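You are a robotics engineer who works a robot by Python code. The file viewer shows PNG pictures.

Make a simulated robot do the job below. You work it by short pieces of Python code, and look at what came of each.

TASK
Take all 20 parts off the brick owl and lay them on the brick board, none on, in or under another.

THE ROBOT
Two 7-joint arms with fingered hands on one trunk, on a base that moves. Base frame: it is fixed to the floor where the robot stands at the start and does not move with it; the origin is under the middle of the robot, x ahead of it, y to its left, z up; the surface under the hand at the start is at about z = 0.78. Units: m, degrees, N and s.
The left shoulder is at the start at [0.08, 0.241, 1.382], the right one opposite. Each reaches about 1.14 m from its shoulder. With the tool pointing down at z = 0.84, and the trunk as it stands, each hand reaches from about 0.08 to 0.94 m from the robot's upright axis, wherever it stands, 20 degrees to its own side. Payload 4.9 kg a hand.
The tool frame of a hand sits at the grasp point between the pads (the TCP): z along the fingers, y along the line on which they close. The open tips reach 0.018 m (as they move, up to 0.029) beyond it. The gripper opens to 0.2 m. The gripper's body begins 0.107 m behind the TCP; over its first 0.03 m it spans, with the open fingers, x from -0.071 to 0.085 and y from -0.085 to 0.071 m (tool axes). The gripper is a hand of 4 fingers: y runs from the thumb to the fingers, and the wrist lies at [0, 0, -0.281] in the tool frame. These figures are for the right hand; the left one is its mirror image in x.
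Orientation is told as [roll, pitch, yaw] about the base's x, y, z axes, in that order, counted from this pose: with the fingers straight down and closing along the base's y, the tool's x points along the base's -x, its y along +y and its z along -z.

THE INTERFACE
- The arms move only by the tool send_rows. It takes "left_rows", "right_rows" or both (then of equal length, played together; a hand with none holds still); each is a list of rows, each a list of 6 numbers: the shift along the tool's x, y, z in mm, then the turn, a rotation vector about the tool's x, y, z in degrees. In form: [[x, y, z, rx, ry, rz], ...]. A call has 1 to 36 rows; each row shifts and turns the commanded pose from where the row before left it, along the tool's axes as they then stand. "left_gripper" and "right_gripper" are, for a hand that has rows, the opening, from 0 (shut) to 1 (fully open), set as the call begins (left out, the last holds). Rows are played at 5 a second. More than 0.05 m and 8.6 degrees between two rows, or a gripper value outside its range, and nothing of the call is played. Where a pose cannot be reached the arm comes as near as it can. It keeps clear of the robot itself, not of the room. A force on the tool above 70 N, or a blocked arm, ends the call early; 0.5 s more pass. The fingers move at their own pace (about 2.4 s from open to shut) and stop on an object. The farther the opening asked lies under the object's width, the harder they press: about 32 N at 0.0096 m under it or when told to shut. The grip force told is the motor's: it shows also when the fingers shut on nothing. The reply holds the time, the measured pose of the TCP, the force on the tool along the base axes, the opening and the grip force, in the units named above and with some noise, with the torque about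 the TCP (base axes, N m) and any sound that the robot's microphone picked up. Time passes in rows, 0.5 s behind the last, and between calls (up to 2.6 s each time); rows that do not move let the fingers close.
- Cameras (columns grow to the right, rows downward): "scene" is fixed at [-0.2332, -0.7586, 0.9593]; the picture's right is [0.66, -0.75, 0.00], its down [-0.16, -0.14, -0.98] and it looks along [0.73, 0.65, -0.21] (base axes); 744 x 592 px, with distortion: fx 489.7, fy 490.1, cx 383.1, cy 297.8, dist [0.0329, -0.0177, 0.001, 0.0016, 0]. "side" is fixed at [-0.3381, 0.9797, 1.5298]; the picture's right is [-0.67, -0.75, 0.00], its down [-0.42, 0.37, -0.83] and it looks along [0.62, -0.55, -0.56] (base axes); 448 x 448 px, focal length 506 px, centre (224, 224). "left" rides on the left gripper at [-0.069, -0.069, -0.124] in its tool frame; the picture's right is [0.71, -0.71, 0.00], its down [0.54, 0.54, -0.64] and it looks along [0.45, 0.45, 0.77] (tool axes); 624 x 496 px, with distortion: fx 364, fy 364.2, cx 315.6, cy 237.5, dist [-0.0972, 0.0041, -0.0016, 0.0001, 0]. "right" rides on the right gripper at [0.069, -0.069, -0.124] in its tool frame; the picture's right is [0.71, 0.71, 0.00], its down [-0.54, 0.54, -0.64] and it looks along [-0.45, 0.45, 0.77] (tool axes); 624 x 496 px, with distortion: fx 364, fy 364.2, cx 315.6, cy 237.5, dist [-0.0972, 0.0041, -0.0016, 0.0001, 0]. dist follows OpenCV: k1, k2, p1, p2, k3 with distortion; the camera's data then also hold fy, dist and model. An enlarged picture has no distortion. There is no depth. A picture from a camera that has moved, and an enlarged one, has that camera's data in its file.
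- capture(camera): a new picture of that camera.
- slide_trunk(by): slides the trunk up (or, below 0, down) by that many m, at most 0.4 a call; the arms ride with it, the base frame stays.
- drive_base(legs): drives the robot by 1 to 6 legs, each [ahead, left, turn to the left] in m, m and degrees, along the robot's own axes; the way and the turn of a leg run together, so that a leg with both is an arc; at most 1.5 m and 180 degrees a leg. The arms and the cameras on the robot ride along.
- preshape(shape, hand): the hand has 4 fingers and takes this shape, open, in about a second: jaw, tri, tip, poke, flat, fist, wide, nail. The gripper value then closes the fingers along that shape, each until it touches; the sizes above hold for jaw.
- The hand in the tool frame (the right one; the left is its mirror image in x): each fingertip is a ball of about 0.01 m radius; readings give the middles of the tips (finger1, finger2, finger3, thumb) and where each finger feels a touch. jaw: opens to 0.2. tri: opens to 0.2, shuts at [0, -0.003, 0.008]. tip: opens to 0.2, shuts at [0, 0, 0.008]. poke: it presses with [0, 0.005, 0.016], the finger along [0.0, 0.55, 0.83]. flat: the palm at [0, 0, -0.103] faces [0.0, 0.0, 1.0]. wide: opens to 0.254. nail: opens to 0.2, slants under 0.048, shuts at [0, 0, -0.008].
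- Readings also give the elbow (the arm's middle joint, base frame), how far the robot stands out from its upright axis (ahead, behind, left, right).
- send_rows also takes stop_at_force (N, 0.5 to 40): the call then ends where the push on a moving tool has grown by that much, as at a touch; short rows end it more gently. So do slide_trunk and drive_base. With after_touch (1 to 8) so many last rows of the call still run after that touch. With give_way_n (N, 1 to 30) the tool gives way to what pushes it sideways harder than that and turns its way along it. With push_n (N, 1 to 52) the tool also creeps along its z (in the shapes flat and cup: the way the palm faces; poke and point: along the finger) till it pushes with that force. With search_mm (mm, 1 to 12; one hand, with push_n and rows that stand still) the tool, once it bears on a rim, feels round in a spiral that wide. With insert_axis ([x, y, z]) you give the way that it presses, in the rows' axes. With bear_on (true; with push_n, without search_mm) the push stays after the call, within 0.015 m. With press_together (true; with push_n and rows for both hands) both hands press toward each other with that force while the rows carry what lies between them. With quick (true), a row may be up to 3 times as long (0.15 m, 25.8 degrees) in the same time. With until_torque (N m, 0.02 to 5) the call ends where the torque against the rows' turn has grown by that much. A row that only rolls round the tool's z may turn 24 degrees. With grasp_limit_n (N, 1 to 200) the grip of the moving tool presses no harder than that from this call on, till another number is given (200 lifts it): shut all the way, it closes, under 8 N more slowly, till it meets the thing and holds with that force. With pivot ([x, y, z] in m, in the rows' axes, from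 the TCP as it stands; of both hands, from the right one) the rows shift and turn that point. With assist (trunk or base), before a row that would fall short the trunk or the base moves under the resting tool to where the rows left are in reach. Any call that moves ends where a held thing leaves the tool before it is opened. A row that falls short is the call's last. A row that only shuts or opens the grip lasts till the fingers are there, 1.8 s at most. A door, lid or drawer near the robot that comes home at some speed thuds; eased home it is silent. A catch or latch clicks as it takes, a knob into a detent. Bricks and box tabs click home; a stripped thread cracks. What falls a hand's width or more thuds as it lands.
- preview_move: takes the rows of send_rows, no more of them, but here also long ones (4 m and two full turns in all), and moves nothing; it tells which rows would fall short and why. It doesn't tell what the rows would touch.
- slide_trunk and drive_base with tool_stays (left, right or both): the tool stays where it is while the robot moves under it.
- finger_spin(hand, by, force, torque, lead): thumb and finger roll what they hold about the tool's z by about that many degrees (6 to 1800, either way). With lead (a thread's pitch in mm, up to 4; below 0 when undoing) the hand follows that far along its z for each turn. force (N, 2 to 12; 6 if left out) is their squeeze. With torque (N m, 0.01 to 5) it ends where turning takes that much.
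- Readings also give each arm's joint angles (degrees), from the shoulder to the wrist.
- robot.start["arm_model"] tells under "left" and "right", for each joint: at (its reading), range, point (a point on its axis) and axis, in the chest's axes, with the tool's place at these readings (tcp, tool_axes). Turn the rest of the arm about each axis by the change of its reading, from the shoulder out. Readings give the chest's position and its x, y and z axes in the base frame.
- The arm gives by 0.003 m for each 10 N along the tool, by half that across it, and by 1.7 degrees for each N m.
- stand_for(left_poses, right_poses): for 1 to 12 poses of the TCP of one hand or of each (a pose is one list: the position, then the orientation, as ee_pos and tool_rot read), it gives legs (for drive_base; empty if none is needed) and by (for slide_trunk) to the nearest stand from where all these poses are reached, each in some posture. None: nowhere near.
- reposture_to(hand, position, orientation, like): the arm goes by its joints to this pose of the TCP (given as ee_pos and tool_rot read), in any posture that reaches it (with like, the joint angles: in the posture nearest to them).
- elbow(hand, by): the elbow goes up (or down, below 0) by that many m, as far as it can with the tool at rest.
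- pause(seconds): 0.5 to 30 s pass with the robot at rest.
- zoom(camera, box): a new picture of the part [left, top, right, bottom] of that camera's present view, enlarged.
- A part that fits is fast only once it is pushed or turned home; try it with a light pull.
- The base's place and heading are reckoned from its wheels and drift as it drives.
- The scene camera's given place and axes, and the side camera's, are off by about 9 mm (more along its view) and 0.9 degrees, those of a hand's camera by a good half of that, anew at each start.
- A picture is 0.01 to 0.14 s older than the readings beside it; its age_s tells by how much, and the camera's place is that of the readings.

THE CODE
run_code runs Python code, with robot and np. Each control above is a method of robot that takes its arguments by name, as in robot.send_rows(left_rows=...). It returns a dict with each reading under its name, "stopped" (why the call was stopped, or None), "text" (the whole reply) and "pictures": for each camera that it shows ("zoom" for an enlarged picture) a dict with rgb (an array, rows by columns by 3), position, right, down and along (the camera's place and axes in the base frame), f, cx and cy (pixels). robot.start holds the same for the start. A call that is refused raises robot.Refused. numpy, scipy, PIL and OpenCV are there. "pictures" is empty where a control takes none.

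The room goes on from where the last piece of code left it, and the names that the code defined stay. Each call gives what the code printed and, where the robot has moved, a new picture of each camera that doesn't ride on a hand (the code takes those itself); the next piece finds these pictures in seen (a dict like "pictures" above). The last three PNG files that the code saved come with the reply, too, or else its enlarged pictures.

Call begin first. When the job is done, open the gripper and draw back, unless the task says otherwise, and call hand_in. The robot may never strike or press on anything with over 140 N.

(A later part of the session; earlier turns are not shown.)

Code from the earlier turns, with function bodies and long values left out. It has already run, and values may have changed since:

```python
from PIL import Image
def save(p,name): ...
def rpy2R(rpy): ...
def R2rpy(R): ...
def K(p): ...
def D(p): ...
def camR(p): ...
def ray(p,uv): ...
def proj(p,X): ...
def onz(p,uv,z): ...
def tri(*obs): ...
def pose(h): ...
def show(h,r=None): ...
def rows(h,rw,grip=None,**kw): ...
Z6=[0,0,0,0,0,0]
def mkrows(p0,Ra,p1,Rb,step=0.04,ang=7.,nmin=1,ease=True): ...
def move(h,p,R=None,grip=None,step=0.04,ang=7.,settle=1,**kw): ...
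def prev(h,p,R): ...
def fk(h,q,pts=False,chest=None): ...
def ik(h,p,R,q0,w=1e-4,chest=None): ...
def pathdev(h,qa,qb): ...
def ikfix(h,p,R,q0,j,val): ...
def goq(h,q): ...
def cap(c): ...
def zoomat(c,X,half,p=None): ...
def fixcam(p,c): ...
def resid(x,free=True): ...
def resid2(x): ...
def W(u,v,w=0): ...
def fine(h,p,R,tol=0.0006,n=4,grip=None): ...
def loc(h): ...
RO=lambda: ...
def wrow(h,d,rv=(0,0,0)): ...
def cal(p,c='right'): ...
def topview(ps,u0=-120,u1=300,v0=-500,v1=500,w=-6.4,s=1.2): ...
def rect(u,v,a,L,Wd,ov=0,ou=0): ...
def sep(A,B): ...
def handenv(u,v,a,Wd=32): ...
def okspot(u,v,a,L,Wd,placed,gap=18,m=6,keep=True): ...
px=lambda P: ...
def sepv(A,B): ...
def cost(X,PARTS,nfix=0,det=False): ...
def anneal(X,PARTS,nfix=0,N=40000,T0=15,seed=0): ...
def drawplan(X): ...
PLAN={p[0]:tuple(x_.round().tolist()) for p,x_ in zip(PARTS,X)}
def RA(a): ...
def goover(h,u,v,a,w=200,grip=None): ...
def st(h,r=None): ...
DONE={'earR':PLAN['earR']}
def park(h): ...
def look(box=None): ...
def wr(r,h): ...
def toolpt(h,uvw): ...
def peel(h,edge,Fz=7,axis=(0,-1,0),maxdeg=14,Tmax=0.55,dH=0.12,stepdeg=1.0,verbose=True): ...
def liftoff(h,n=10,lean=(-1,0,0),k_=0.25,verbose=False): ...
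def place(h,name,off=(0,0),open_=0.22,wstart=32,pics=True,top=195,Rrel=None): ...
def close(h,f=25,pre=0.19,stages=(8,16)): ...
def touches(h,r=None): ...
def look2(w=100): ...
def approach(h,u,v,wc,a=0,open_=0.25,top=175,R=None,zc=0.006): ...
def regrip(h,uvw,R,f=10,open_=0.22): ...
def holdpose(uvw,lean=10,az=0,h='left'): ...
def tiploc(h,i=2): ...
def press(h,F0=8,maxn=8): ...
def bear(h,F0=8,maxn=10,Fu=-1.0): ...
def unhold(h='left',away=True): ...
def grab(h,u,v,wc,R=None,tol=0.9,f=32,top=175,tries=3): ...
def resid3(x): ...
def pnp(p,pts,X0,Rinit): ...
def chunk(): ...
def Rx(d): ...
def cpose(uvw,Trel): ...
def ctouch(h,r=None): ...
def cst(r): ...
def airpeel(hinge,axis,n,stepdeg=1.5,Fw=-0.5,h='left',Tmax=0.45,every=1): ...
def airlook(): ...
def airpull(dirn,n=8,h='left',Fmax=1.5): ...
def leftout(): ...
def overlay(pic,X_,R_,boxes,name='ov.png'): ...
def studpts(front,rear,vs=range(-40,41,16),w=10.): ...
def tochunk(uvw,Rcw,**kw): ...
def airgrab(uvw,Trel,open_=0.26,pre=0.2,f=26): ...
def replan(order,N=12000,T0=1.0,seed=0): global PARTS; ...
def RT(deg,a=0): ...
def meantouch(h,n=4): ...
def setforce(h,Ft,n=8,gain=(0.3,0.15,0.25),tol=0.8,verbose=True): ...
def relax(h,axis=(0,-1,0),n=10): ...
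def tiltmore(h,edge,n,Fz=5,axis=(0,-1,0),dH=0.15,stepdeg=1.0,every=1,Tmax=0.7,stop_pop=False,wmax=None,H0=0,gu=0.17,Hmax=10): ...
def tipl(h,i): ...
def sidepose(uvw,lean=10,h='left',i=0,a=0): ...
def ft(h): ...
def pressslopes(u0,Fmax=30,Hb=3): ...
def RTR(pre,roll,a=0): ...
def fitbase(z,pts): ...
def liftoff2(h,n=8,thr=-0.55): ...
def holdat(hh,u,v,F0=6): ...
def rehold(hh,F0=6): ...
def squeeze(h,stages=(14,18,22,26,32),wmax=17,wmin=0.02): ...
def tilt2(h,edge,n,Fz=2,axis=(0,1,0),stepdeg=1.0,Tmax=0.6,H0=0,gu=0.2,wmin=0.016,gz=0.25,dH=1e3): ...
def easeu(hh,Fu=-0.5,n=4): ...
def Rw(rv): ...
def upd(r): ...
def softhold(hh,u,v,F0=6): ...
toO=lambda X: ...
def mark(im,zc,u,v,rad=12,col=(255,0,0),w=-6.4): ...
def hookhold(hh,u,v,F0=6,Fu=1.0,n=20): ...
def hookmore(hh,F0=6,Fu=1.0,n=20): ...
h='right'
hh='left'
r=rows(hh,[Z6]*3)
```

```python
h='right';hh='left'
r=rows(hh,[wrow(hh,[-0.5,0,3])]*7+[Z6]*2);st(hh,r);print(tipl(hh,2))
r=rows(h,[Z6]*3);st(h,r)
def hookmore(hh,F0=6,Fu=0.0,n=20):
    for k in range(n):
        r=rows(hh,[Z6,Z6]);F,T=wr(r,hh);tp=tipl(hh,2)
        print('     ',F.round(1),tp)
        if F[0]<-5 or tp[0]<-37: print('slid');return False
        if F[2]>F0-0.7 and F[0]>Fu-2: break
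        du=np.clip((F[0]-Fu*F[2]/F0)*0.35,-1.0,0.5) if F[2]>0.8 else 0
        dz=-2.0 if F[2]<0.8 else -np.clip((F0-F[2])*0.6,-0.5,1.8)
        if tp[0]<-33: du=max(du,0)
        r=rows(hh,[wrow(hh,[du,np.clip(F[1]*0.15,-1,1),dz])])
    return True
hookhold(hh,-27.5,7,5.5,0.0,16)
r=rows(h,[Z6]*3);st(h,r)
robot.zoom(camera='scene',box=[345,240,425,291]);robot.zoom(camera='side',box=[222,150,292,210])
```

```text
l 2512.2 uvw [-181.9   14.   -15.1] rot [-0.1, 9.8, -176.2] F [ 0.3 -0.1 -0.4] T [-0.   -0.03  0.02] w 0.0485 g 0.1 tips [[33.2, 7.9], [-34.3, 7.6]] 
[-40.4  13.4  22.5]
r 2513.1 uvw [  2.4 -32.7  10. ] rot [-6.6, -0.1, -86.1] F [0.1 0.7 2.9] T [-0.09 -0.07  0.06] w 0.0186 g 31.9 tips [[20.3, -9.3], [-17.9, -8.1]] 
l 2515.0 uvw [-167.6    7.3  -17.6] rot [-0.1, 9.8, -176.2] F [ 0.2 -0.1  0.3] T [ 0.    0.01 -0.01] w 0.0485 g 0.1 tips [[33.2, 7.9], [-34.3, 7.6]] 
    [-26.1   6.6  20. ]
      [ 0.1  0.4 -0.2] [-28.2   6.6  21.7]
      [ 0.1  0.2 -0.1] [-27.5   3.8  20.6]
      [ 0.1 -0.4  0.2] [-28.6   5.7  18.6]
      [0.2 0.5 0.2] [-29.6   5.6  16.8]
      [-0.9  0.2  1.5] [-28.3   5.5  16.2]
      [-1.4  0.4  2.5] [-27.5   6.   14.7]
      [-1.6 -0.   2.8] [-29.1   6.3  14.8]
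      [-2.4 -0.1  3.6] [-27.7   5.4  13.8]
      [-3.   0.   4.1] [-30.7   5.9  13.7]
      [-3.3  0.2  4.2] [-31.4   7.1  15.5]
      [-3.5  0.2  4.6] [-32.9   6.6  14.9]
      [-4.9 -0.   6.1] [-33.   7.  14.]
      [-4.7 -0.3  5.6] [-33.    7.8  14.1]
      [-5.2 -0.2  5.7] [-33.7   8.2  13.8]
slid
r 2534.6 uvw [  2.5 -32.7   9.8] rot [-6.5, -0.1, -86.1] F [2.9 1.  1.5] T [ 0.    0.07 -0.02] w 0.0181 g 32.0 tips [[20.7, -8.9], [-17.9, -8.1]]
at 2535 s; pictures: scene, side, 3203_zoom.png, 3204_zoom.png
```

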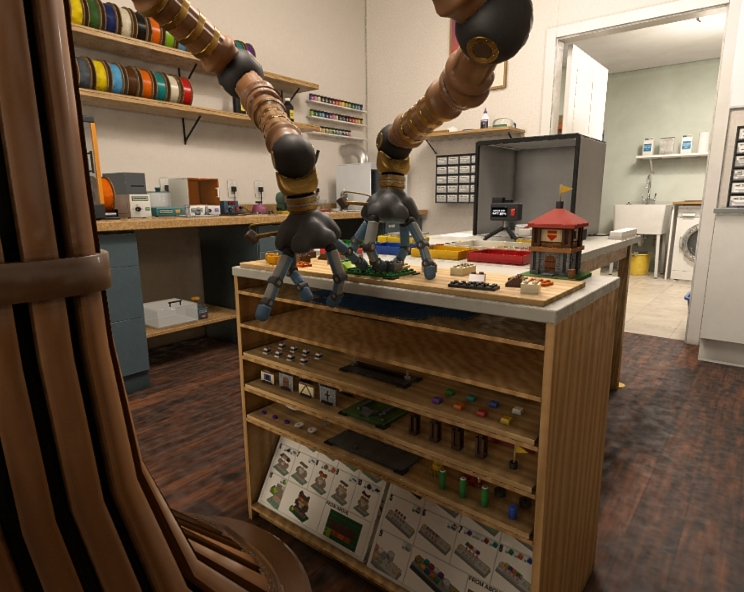

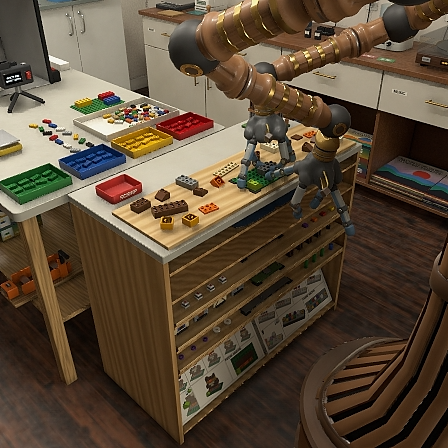

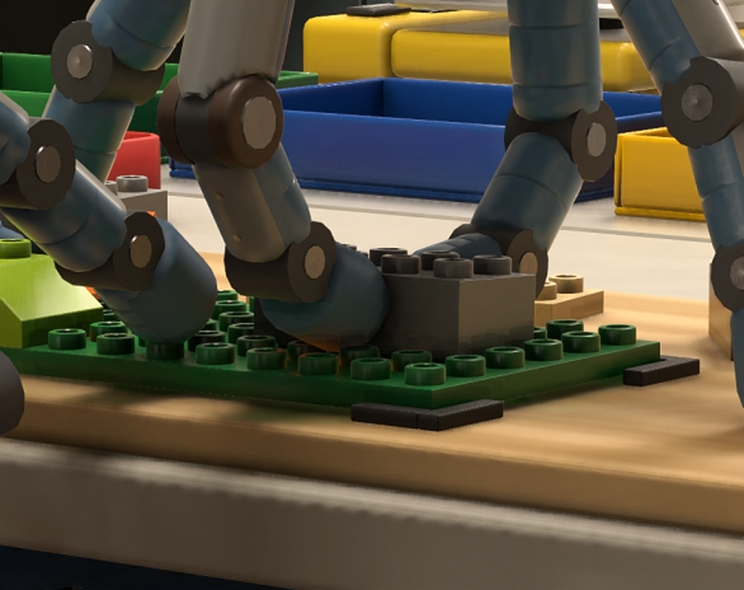

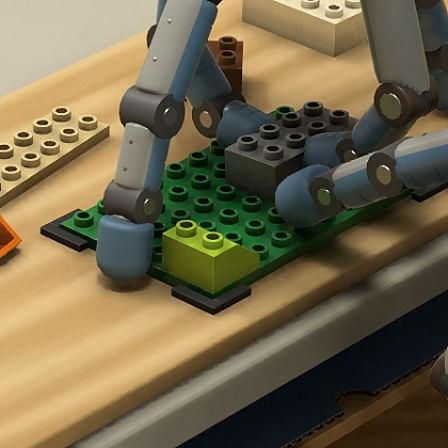

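```python
h='right';hh='left'
tilt2(h,(20,-33,0.5),7,Fz=3,stepdeg=1.2,gz=0.2,H0=2.5,gu=0.08)
r=rows(hh,[Z6]*3);F,T=st(hh,r);print(tipl(hh,2))
robot.zoom(camera='scene',box=[345,240,425,291]);robot.zoom(camera='side',box=[222,150,292,210]);zoomat('right',W(3,-33,15),130)
```

```text
r 2539.4 uvw [  4.4 -32.2  11.3] rot [-7.5, -0.1, -86.5] F [2.8 0.1 1.7] T [ 0.04  0.03 -0.02] w 0.0179 g 32.1 tips [[20.7, -8.9], [-17.9, -8.1]] 
       [[22.4, -31.1, 18.7], [-9.5, -32.8, 21.1]]
r 2540.4 uvw [  4.4 -32.3  11.4] rot [-8.5, -0.1, -86.5] F [ 3.   0.3 -0.2] T [ 0.05  0.08 -0.02] w 0.0177 g 31.9 tips [[20.0, -8.3], [-17.9, -8.1]] 
       [[22.0, -32.6, 17.6], [-9.4, -32.8, 22.4]]
r 2541.2 uvw [  4.9 -32.1  11.3] rot [-9.8, -0.1, -86.4] F [ 2.2 -1.3  1.7] T [ 0.11  0.04 -0.03] w 0.0178 g 32.1 tips [[18.7, -9.2], [-18.0, -7.0]] 
       [[23.0, -32.1, 16.7], [-9.1, -32.0, 21.3]]
r 2542.0 uvw [  4.8 -32.2  11.4] rot [-11.0, -0.2, -86.2] F [ 2.5 -0.1  2. ] T [-0.01  0.05 -0.01] w 0.0178 g 31.9 tips [[18.7, -9.2], [-17.4, -8.1]] 
       [[23.8, -32.8, 17.0], [-8.8, -32.3, 22.4]]
r 2543.0 uvw [  2.5 -33.1   9.9] rot [-12.4, 0.1, -86.3] F [-0.   0.9  2.7] T [-0.02 -0.15  0.03] w 0.0179 g 31.6 tips [[18.7, -9.2], [-17.4, -8.1]] 
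       None
r 2543.8 uvw [  2.5 -32.5  10.2] rot [-13.3, 0.0, -86.3] F [-0.3 -0.5  3.2] T [ 0.19 -0.28 -0.08] w 0.0179 g 32.4 tips [[18.7, -9.2], [-17.4, -8.1]] 
       None
r 2544.5 uvw [  4.1 -32.4  11.9] rot [-14.5, 0.2, -86.5] F [-0.1  0.1  3.6] T [ 0.29 -0.32 -0.15] w 0.0179 g 32.5 tips [[18.7, -9.2], [-17.4, -8.1]] 
       None
l 2545.1 uvw [-176.1    8.   -30.4] rot [-0.1, 11.4, -176.6] F [-4.6 -0.1  4.9] T [ 0.03 -0.31  0.  ] w 0.0485 g 0.0 tips [[33.2, 7.9], [-34.3, 7.6]] 
[-33.6   7.8  13.3]
at 2545 s; pictures: scene, side, 3215_zoom.png, 3216_zoom.png, 3218_zoom.png
```

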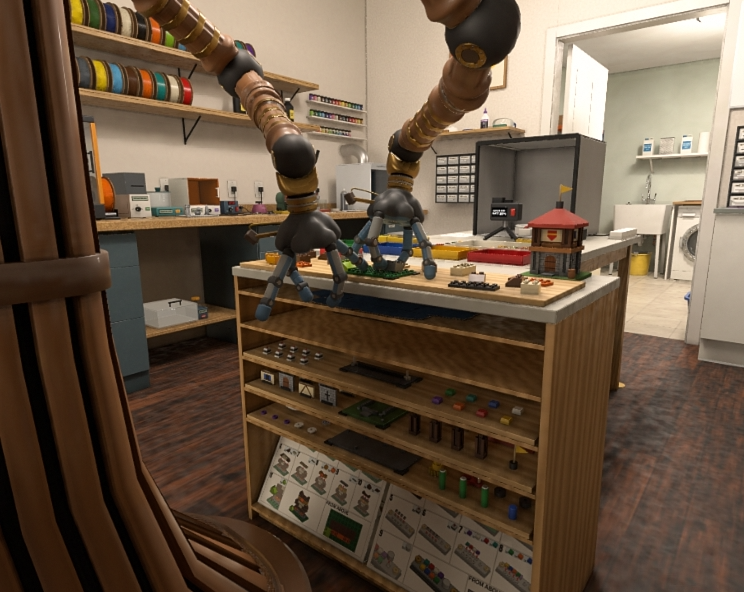

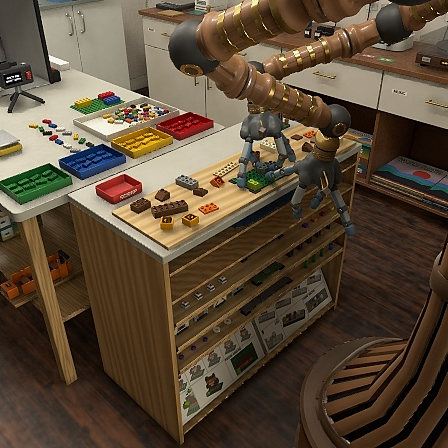

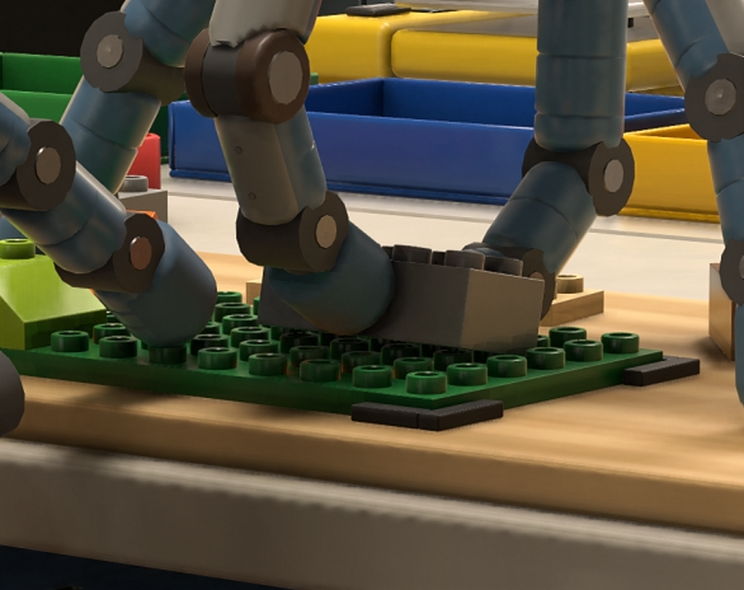

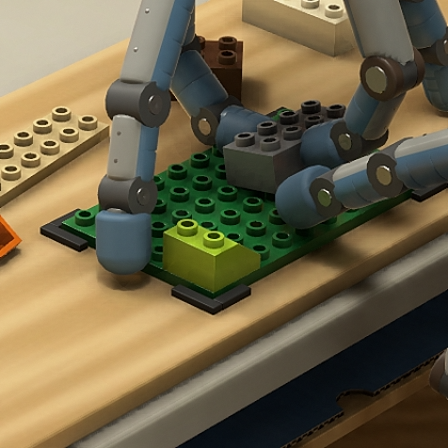

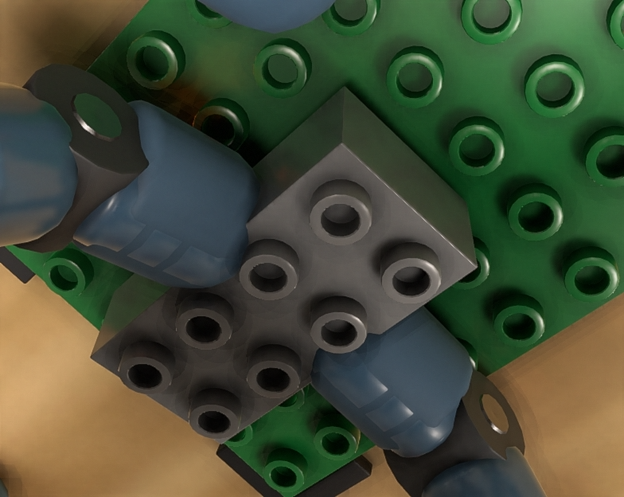

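```python
h='right';hh='left'
for k in range(6):
    r=rows(h,[wrow(h,[0,0.3,2.0])]+[Z6]*2);F,T=st(h,r)
    if F[2]<-2.5 or r['stopped']: break
r=rows(hh,[wrow(hh,[-0.5,0,3])]*6+[wrow(hh,[-5,0,10])]*3+[Z6]);st(hh,r)
r=rows(h,[wrow(h,[1,0,8])]*2+[wrow(h,[2,-6,20])]*3+[Z6],grip=0.0,grasp_limit_n=18);st(h,r);print(touches(h,r))
robot.zoom(camera='scene',box=[335,190,455,290]);robot.zoom(camera='side',box=[222,150,292,210]);zoomat('right',pose(h)[0],130)
```

```text
r 2545.8 uvw [  4.4 -32.4  12.4] rot [-14.6, 0.4, -86.6] F [ 0.2 -0.6  0.6] T [ 0.03 -0.03  0.  ] w 0.0178 g 31.7 tips [[18.7, -9.2], [-17.4, -8.1]] 
r 2546.7 uvw [  4.2 -32.4  13.8] rot [-14.8, 0.1, -86.5] F [ 0.9 -0.4 -0.5] T [ 0.04 -0.   -0.02] w 0.0179 g 32.3 tips [[19.2, -9.1], [-17.4, -8.1]] 
r 2547.5 uvw [  3.1 -33.3  16.3] rot [-14.8, 0.1, -86.5] F [ 0.2 -0.  -0.1] T [ 0.    0.   -0.01] w 0.018 g 32.9 tips [[19.2, -9.1], [-17.4, -8.1]] 
r 2548.2 uvw [  3.  -31.8  18.2] rot [-14.7, 0.1, -86.5] F [ 0.3 -0.2 -0.1] T [-0.03  0.   -0.03] w 0.018 g 31.9 tips [[19.4, -8.9], [-17.4, -8.1]] 
r 2548.9 uvw [  3.7 -30.1  19.6] rot [-14.8, 0.1, -86.5] F [-0.4 -0.1  0.2] T [-0.04 -0.02  0.  ] w 0.018 g 31.5 tips [[19.4, -8.9], [-17.4, -8.1]] 
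r 2549.6 uvw [  4.6 -30.7  21.5] rot [-14.8, 0.1, -86.5] F [ 0.  -0.3  0.4] T [-0.02 -0.01  0.  ] w 0.018 g 31.6 tips [[19.4, -8.9], [-17.4, -8.1]] 
l 2551.9 uvw [-193.8    8.    16.3] rot [0.0, 9.8, -176.6] F [ 0.7 -0.6  0.5] T [0.   0.   0.01] w 0.0485 g 0.1 tips [[33.2, 7.9], [-34.3, 7.6]] 
r 2553.5 uvw [ 11.3 -49.   98. ] rot [-14.7, 0.1, -86.5] F [-0.1 -0.7 -1.1] T [0.   0.03 0.  ] w 0.0174 g 18.3 tips [[19.2, -8.3], [-17.4, -8.1]] 
[[28.6, -48.5, 101.9], [-1.3, -49.1, 110.1]]
at 2553 s; pictures: scene, side, 3228_zoom.png, 3229_zoom.png, 3231_zoom.png
```

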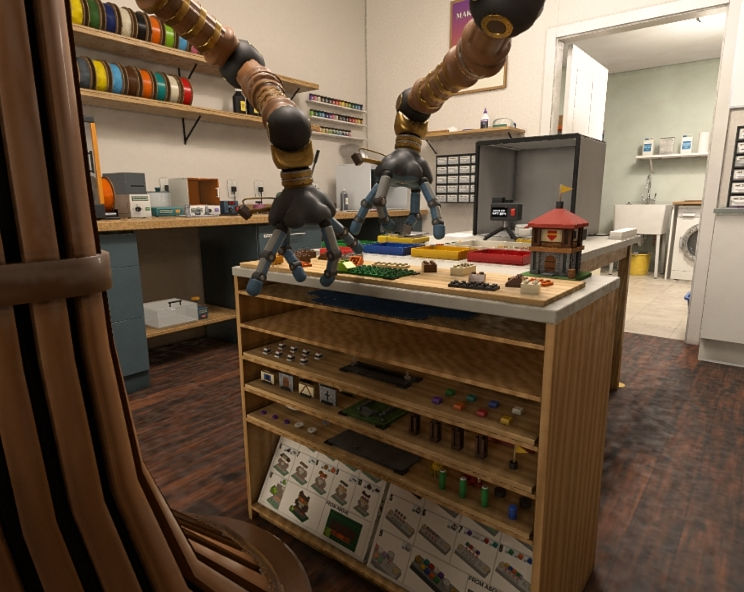

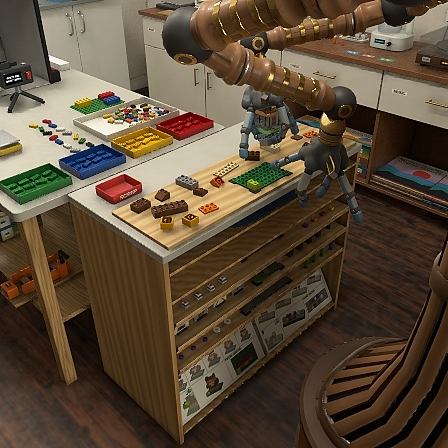

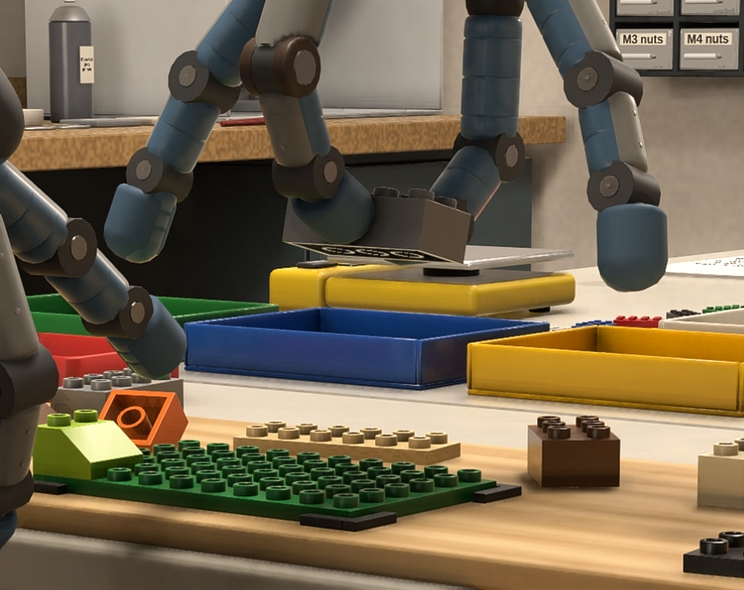

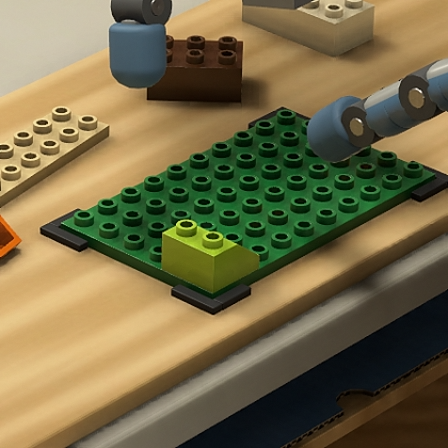

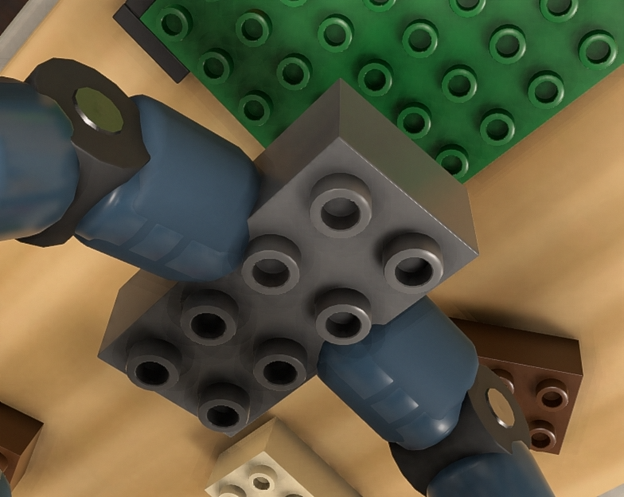

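```python
h='right';hh='left'
p,R=holdpose((-90,200,170),h=hh);move(hh,p,R,settle=0,step=0.03)
u,v,a=-4,-150,55;PLAN['greyR']=(u,v,a)
s=np.array([-np.sin(np.radians(a)),np.cos(np.radians(a)),0]);ax=np.cross([0,0,1],s)
R=Rw(ax*3.0)@RA(a)
print(prev(h,W(u,v,110),R).split('\n')[0])
r=move(h,W(u,v,110),R,step=0.025,ang=5,settle=1);st(h,r)
r=move(h,W(u,v,35),R,step=0.02,settle=2);st(h,r);print([tipl(h,i) for i in range(4)])
r=move(h,W(u,v,20),R,step=0.008,settle=2,stop_at_force=3);st(h,r)
if not r['stopped']:
    r=rows(h,[wrow(h,[0,0,-2.0])]*12,stop_at_force=2);st(h,r);print(touches(h,r),[tipl(h,i) for i in range(4)])
robot.zoom(camera='scene',box=[380,230,480,310]);zoomat('right',W(u,v,10),170)
```

```text
every row is in reach
r 2559.7 uvw [  -2.4 -150.6  110.8] rot [-0.1, -2.5, -31.1] F [-0.2  0.   0. ] T [ 0.03 -0.01  0.03] w 0.0173 g 17.7 tips [[19.4, -8.2], [-17.1, -6.6]] 
r 2561.5 uvw [  -5.  -149.4   34.6] rot [0.2, -3.0, -31.2] F [ 0.5  0.4 -0.4] T [-0.   -0.02 -0.05] w 0.0173 g 17.9 tips [[19.4, -8.2], [-17.1, -6.6]] 
[array([-99.8, -83.8,  22.9]), array([   4.3, -132.3,   42.8]), array([  89.2, -215.8,   34.6]), array([ -15.6, -162.9,   41.1])]
r 2562.6 uvw [  -2.8 -149.7   18.7] rot [-0.1, -3.4, -31.2] F [ 0.2 -0.   0. ] T [ 0.03 -0.    0.02] w 0.0173 g 18.4 tips [[19.4, -8.2], [-17.1, -6.6]] 
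r 2565.8 uvw [  -4.3 -149.8    1.5] rot [-0.1, -4.3, -31.1] F [0.  0.6 1.1] T [-0.08 -0.09  0.  ] w 0.0184 g 18.8 tips [[20.5, -8.6], [-18.6, -7.5]] ['stopped in row 12 (right hand): the force on the tool changed by as much as was asked; the commanded pose now ']
[[4.0, -134.2, 9.1], [-13.2, -161.7, 8.9]] [array([-98.9, -84.5, -12.9]), array([   6.2, -132.1,   10. ]), array([  91.1, -216.2,    3.9]), array([ -15.2, -164.8,    9. ])]
at 2566 s; pictures: scene, side, 3239_zoom.png, 3241_zoom.png
```

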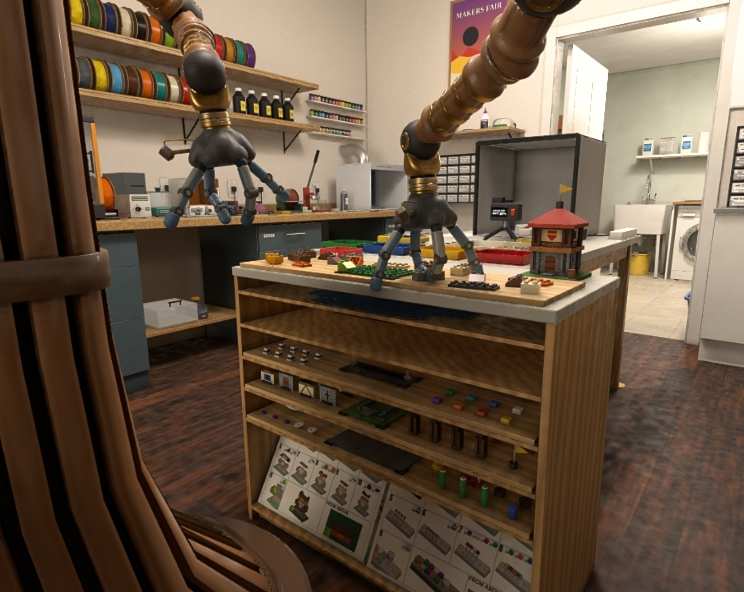

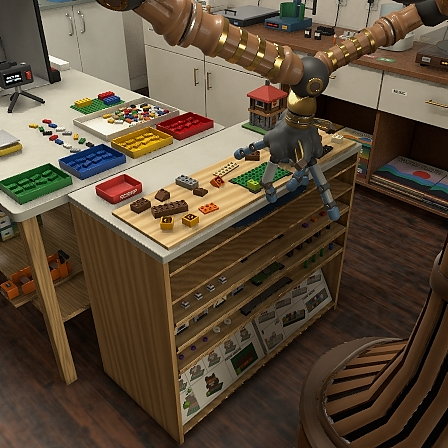

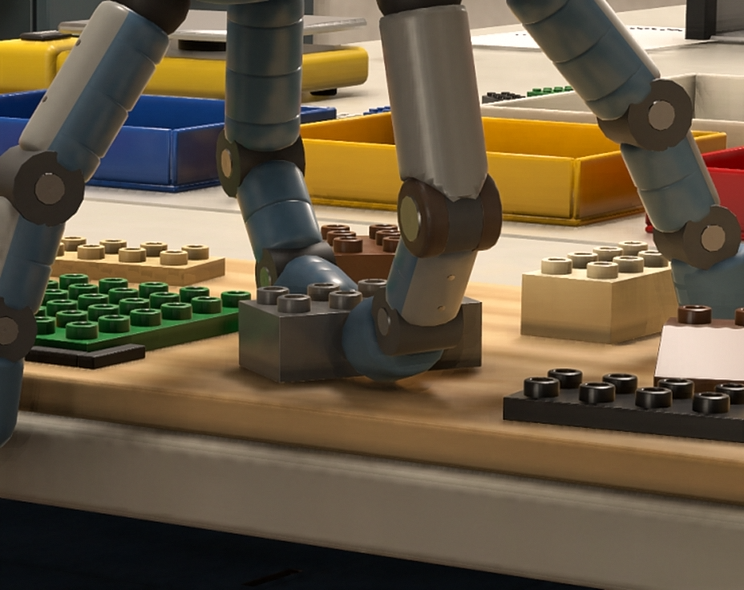

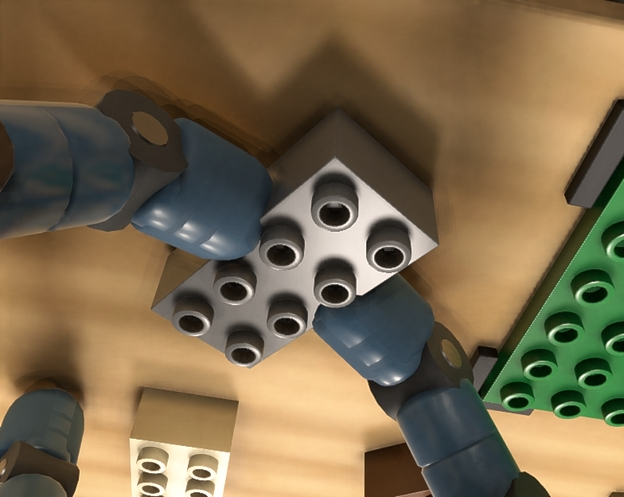

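```python
h='right'
r=rows(h,[Z6]*3,grip=0.0,grasp_limit_n=6);st(h,r)
for g in (0.15,0.18,0.21,0.24):
    r=rows(h,[Z6]*3,grip=g);F,T=st(h,r);print('   ',touches(h,r))
zoomat('right',W(-4,-150,10),170)
for g in (0.26,0.28,0.30,0.32,0.34,0.36):
    r=rows(h,[wrow(h,[0,0,2.6]),Z6,Z6,Z6],grip=g);F,T=st(h,r);print('   ',touches(h,r))
    if F[2]>9: break
robot.zoom(camera='scene',box=[380,230,480,310]);zoomat('right',W(-4,-150,10),170)
```

```text
r 2566.8 uvw [  -3.2 -149.5    2.9] rot [-0.2, -3.7, -31.1] F [-1.7  0.8  4.8] T [-0.28 -0.52 -0.01] w 0.019 g 6.5 tips [[21.0, -7.8], [-18.9, -8.0]] 
r 2569.1 uvw [  -3.2 -149.9    3.3] rot [-0.2, -3.7, -31.1] F [-0.1  0.1  0.8] T [0.   0.01 0.02] w 0.0302 g 0.0 tips [[25.4, -8.8], [-24.8, -7.7]] 
    None
r 2570.4 uvw [  -3.1 -150.     3.1] rot [-0.2, -3.7, -31.1] F [0.2 0.2 0.1] T [ 0.01 -0.    0.  ] w 0.0358 g 0.0 tips [[27.6, -8.2], [-27.6, -8.5]] 
    None
r 2571.3 uvw [  -3.1 -150.     3.1] rot [-0.2, -3.7, -31.1] F [-0.   0.   0.1] T [-0.   -0.01  0.01] w 0.0412 g 0.1 tips [[30.7, -8.8], [-31.3, -7.8]] 
    None
r 2572.3 uvw [  -3.1 -150.     3.1] rot [-0.2, -3.7, -31.1] F [-0.1  0.1  0. ] T [ 0.03 -0.02 -0.02] w 0.0483 g 0.0 tips [[34.0, -7.8], [-34.4, -8.0]] 
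    None
r 2573.2 uvw [  -1.2 -150.4    2.9] rot [-0.1, -3.2, -31.1] F [0.2 0.1 0.2] T [-0.01  0.    0.02] w 0.0508 g 0.0 tips [[36.2, -5.1], [-34.6, -5.2]] 
    None
r 2574.1 uvw [  -2.2 -150.     6.2] rot [-0.1, -3.2, -31.1] F [ 0.3 -0.  -0.1] T [0. 0. 0.] w 0.0537 g 0.1 tips [[37.3, -2.9], [-37.0, -3.9]] 
    None
r 2575.0 uvw [  -2.5 -151.1    7.5] rot [-0.1, -3.2, -31.2] F [-0.1 -0.1 -0.1] T [ 0.02 -0.01 -0.03] w 0.0589 g 0.1 tips [[40.0, -0.2], [-40.4, 0.1]] 
    None
r 2576.0 uvw [  -2.8 -149.5   10.8] rot [-0.1, -3.2, -31.1] F [-0.2 -0.1  0.1] T [ 0.03 -0.01  0.01] w 0.0633 g 0.0 tips [[41.7, 3.1], [-41.5, 3.6]] 
    None
r 2576.8 uvw [  -3.1 -149.8   12.8] rot [-0.1, -3.2, -31.1] F [ 0.   0.2 -0.2] T [ 0.02 -0.02  0.02] w 0.0686 g 0.0 tips [[43.8, 5.5], [-43.9, 4.7]] 
    None
r 2577.7 uvw [  -4.4 -151.2   16.5] rot [-0.1, -3.2, -31.1] F [ 0.  -0.1  0.3] T [ 0.04 -0.01 -0.01] w 0.0722 g 0.1 tips [[46.1, 8.9], [-46.1, 7.9]] 
    None
at 2578 s; pictures: scene, side, 3249_zoom.png, 3256_zoom.png, 3258_zoom.png
```

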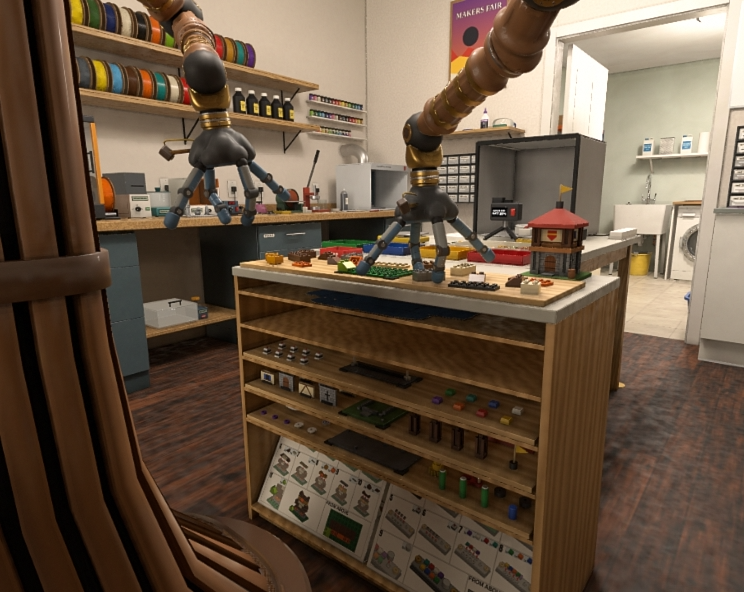

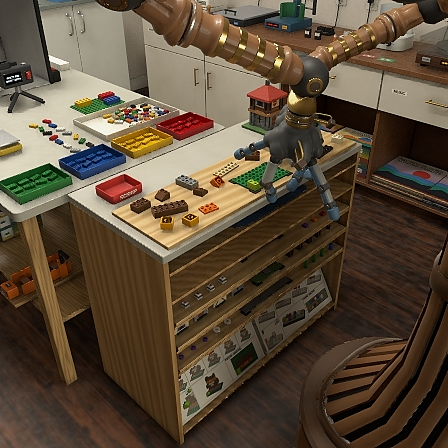

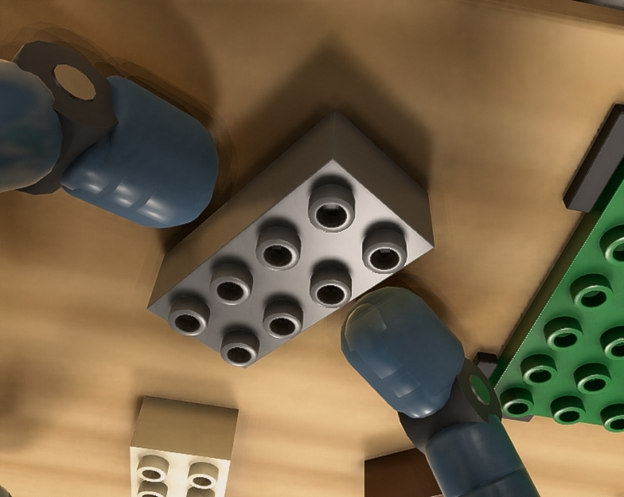

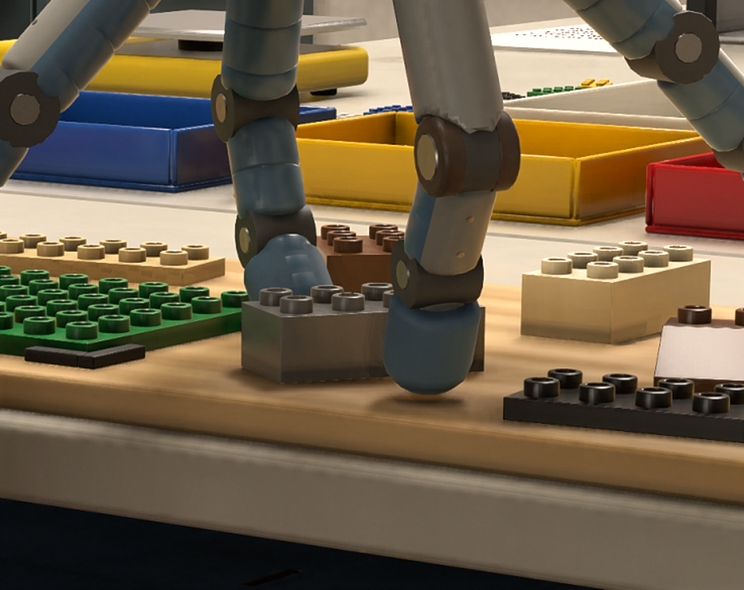

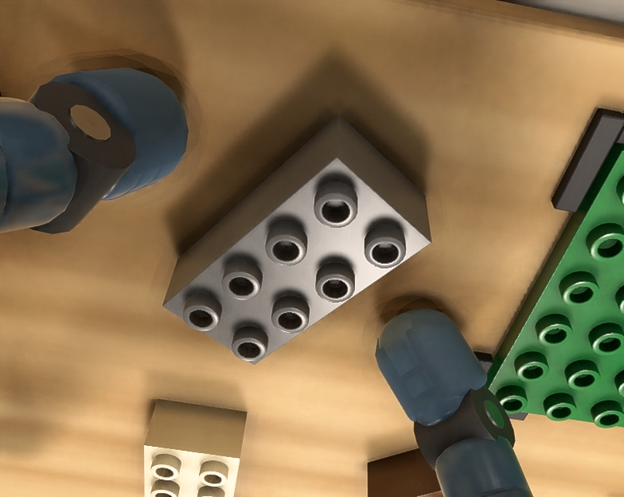

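```python
h='right';hh='left';DONE['greyR']=PLAN['greyR']
r=rows(h,[wrow(h,[0,0,5])]*3+[wrow(h,[0,0,20])]*4+[Z6]);st(h,r)
r=move(h,W(0,-140,220),RA(45),step=0.03,ang=6,settle=0)
r=upd(robot.preshape(shape='tip',hand='right'))
print(prev(hh,W(-40,400,260),RA(0)).split('\n')[0]);r=move(hh,W(-40,400,260),RA(0),step=0.03,ang=6,settle=0);st(hh,r)
print(prev(h,W(25,130,230),RA(45)).split('\n')[0])
r=move(h,W(25,130,230),RA(45),step=0.03,ang=6,settle=3,grip=0.8);st(h,r)
z=zoomat('right',W(30,140,0),220);zc=cal(z)
tv=topview([zc],u0=-120,u1=200,v0=-100,v1=360,s=2.0);Image.fromarray(tv).save('tv.png')
```

```text
r 2579.7 uvw [  -4.  -149.5  110.1] rot [-0.1, -3.2, -31.2] F [0.1 0.3 0.4] T [ 0.    0.02 -0.02] w 0.0722 g 0.0 tips [[46.1, 8.9], [-46.1, 7.9]] 
every row is in reach
l 2586.3 uvw [-41.5 402.3 259.1] rot [-0.2, 0.1, -86.1] F [-0.2 -0.6  0. ] T [ 0.01 -0.02  0.  ] w 0.0485 g 0.0 tips [[33.2, 7.9], [-34.3, 7.6]] 
every row is in reach
r 2589.4 uvw [ 28.2 130.3 230.7] rot [-0.1, -0.1, -41.0] F [ 0.4 -0.   0.2] T [-0.   -0.02  0.  ] w 0.1598 g 0.1 tips [[88.8, 8.2], [-89.5, 9.2]]
at 2589 s; pictures: scene, side, tv.png
```

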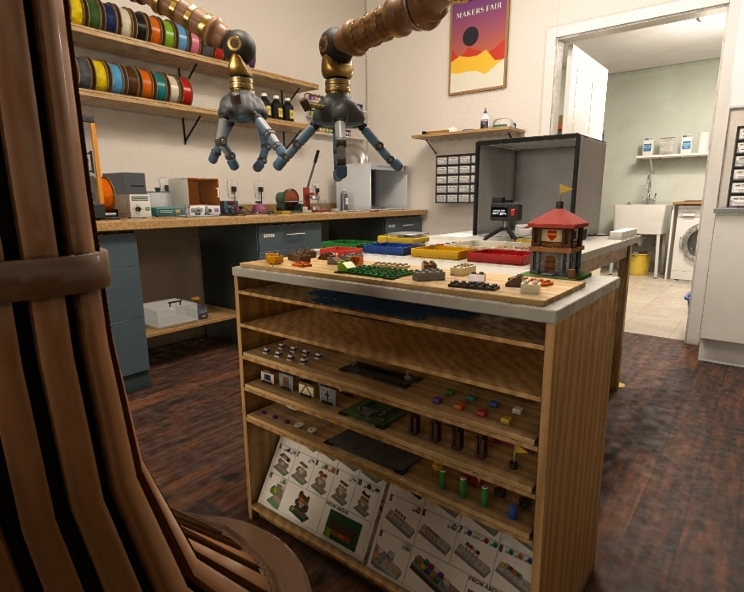

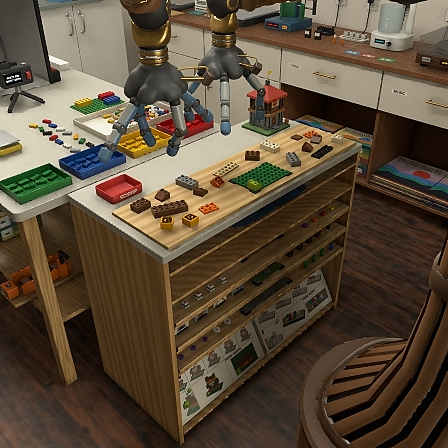

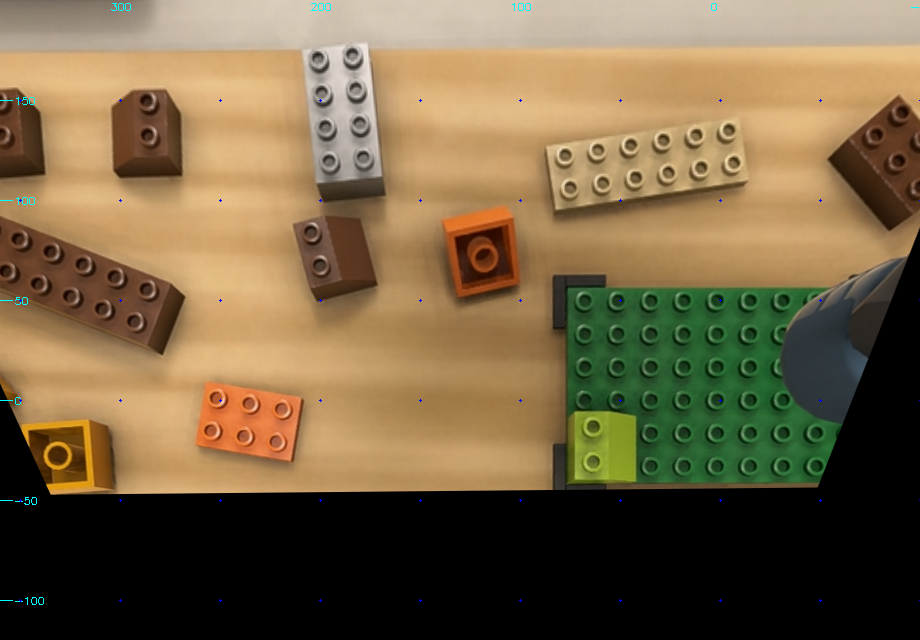

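```python
h='left';hh='right';PLAN['lime']=(2,146,90)
rows(hh,[Z6]*2,grip=0.24)
r=move(hh,W(-40,-60,230),RA(45),step=0.03,settle=3);print(ft(hh))
p,R=holdpose((-70,-60,170),h=hh);print(prev(hh,p,R).split('\n')[0]);r=move(hh,p,R,step=0.03,ang=6,settle=0);st(hh,r)
p,R=holdpose((-35,-9,40),h=hh);r=move(hh,p,R,step=0.02,settle=2);st(hh,r)
hookhold(hh,-28,-9,3.5,0.0,14)
print(prev(h,W(-28,70,175),RA(0)).split('\n')[0])
r=move(h,W(-28,200,200),RA(0),step=0.03,settle=0,grip=0.25)
r=move(h,W(-28,70,150),RA(0),step=0.025,settle=0)
r=move(h,W(-28,70,55),RA(0),step=0.02,settle=2,stop_at_force=4);st(h,r)
fine(h,W(-28,70,55),RA(0),tol=0.001,n=2)
robot.zoom(camera='scene',box=[280,170,440,300]);robot.zoom(camera='side',box=[222,150,292,210]);zoomat('left',W(-28,70,20),150)
```

```text
[[143.8, 0.0, -11.5], [-0.6, 33.1, 8.7], [-146.3, 0.4, -12.7], [-0.1, -32.5, 7.5]]
every row is in reach
r 2597.3 uvw [-210.5  -58.5  130.7] rot [0.0, -10.0, 3.9] F [-0.5 -0.5  0. ] T [-0.01  0.    0.01] w 0.0492 g 0.1 tips [[33.1, 8.7], [-32.5, 7.5]] 
r 2599.8 uvw [-177.7  -10.     1.6] rot [0.0, -10.0, 3.8] F [-0.2  0.4 -0.3] T [-0.01  0.01 -0.02] w 0.0492 g 0.1 tips [[33.1, 8.7], [-32.5, 7.5]] 
r 2601.8 uvw [-169.3   -8.   -13.5] rot [0.0, -10.0, 3.8] F [-0.   0.1  0.1] T [-0.03 -0.01 -0.03] w 0.0492 g 0.1 tips [[33.1, 8.7], [-32.5, 7.5]] 
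    [-27.4  -7.6  24.4]
      [-0.2 -0.  -0. ] [-27.7  -9.   21.1]
      [-0.1  0.3  0.1] [-28.6  -9.7  19.5]
      [0.2 0.1 0. ] [-28.9 -11.3  16.6]
      [ 0.3 -0.  -0.1] [-29.  -10.6  15.4]
      [-0.1  0.3  0.7] [-28.5 -11.1  15.6]
      [-1.1 -0.4  1.3] [-28.9  -9.5  14.1]
      [-1.9  0.   2.4] [-27.8 -10.4  15.1]
      [-1.6 -0.1  2.7] [-29.   -9.6  14.7]
      [-2.1  0.2  2.6] [-29.1  -9.5  14.3]
      [-1.7  0.1  3. ] [-29.1  -8.4  13.5]
every row is in reach
l 2621.9 uvw [-28.5  70.   53.8] rot [-0.1, -0.2, -86.2] F [ 0.4 -0.2 -0.3] T [-0.01  0.01 -0.02] w 0.0514 g 0.0 tips [[34.0, 7.3], [-35.4, 7.7]]
at 2624 s; pictures: scene, side, 3302_zoom.png, 3303_zoom.png, 3305_zoom.png
```

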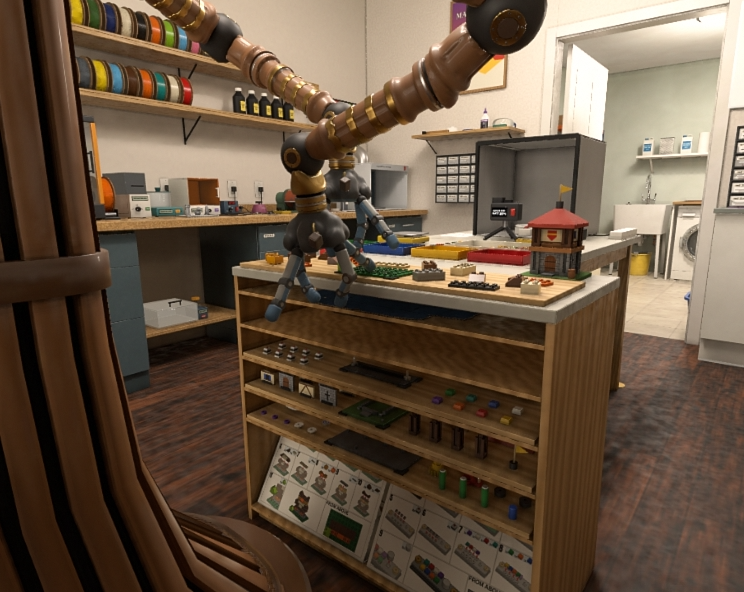

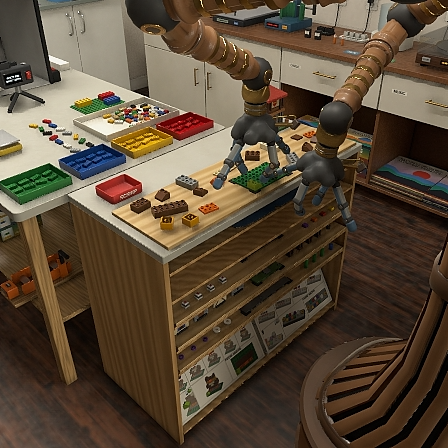

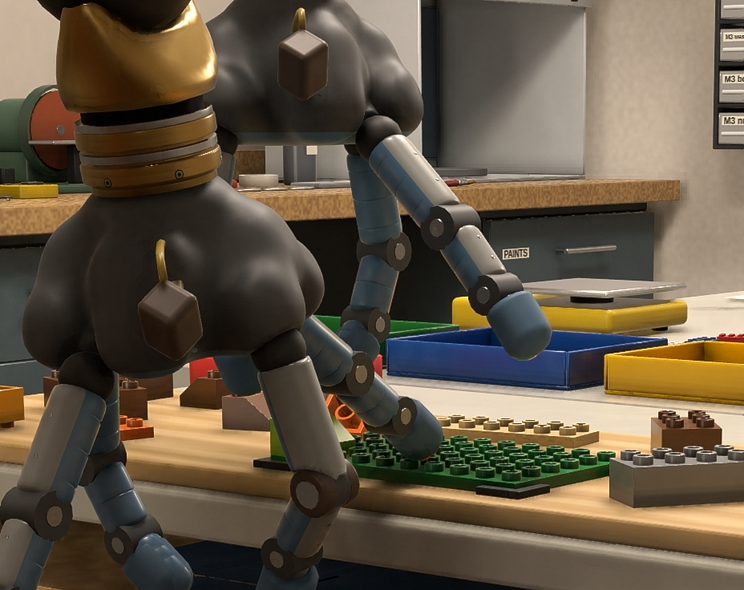

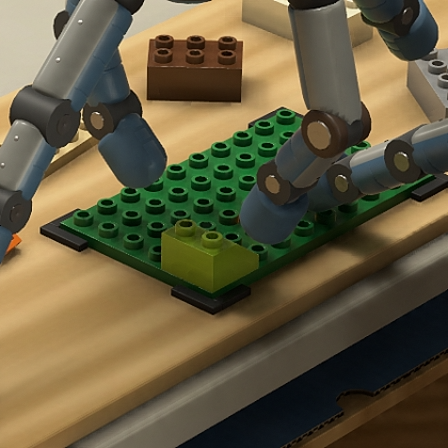

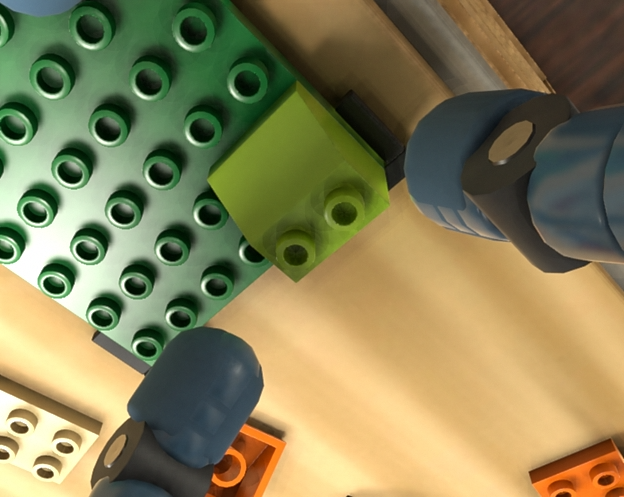

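```python
h='left';hh='right'
r=move(h,W(-27.8,68.5,30),RA(0),step=0.005,settle=2,stop_at_force=3);st(h,r)
fine(h,W(-27.8,68.5,28),RA(0),tol=0.0006,n=3);st(h)
r=rows(h,[Z6]*3,grip=0.19);st(h,r)
r=rows(h,[wrow(h,[0,0,-1.0])]*8,stop_at_force=1.5);st(h,r);print(touches(h,r),[tipl(h,i) for i in range(4)])
r=rows(h,[Z6]*3,grip=0.14,grasp_limit_n=3);st(h,r);print(touches(h,r))
r=rows(h,[Z6]*3,grip=0.0,grasp_limit_n=7);st(h,r);print(touches(h,r),[tipl(h,i) for i in range(4)])
robot.zoom(camera='side',box=[222,150,292,210]);zoomat('left',W(-28,70,15),130)
```

```text
l 2625.8 uvw [-29.2  70.1  29.9] rot [-0.2, 0.2, -86.2] F [ 0.2  0.2 -0.1] T [ 0.02 -0.    0.  ] w 0.0514 g 0.2 tips [[34.0, 7.3], [-35.4, 7.7]] 
l 2628.5 uvw [-28.4  69.1  28.3] rot [0.0, 0.1, -86.2] F [ 0.1 -0.  -0.2] T [-0.05  0.04 -0.01] w 0.0514 g 0.0 tips [[34.0, 7.3], [-35.4, 7.7]] 
l 2629.7 uvw [-28.4  69.1  28.3] rot [0.0, 0.1, -86.2] F [-0.   0.1  0.1] T [ 0.02  0.03 -0.03] w 0.0377 g 0.1 tips [[28.8, 7.5], [-27.7, 7.6]] 
l 2631.8 uvw [-26.9  68.5  21.4] rot [0.4, 0.1, -86.3] F [ 2.2 -0.9  2.4] T [0.08 0.12 0.03] w 0.038 g 0.1 tips [[29.7, 8.1], [-29.3, 7.5]] 
[[0.4, 69.0, 3.4]] [array([-27.4, -71.9,  29.1]), array([ 2.9, 68.8, 13.5]), array([-26.3, 212.5,  33.2]), array([-56.1,  68.6,  13.7])]
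l 2633.0 uvw [-26.6  67.7  24.7] rot [0.5, 0.1, -86.4] F [3.  0.3 8. ] T [-0.08 -0.64 -0.05] w 0.0292 g 0.0 tips [[28.6, 9.6], [-25.0, 7.9]] 
None
l 2634.9 uvw [-28.2  67.7  21.5] rot [0.0, 0.2, -86.3] F [0.5 0.4 8.2] T [ 0.07 -0.05  0.  ] w 0.0249 g 7.0 tips [[21.1, 6.9], [-19.5, 6.8]] ['heard: pop']
[[-10.8, 67.9, 13.5], [-43.4, 67.5, 14.0]] [array([-28.7, -49.7,  15. ]), array([-7.1, 67.2, 14.6]), array([-27.4, 187.3,  17.3]), array([-47.7,  67.4,  14.7])]
at 2635 s; pictures: scene, side, 3315_zoom.png, 3317_zoom.png
```

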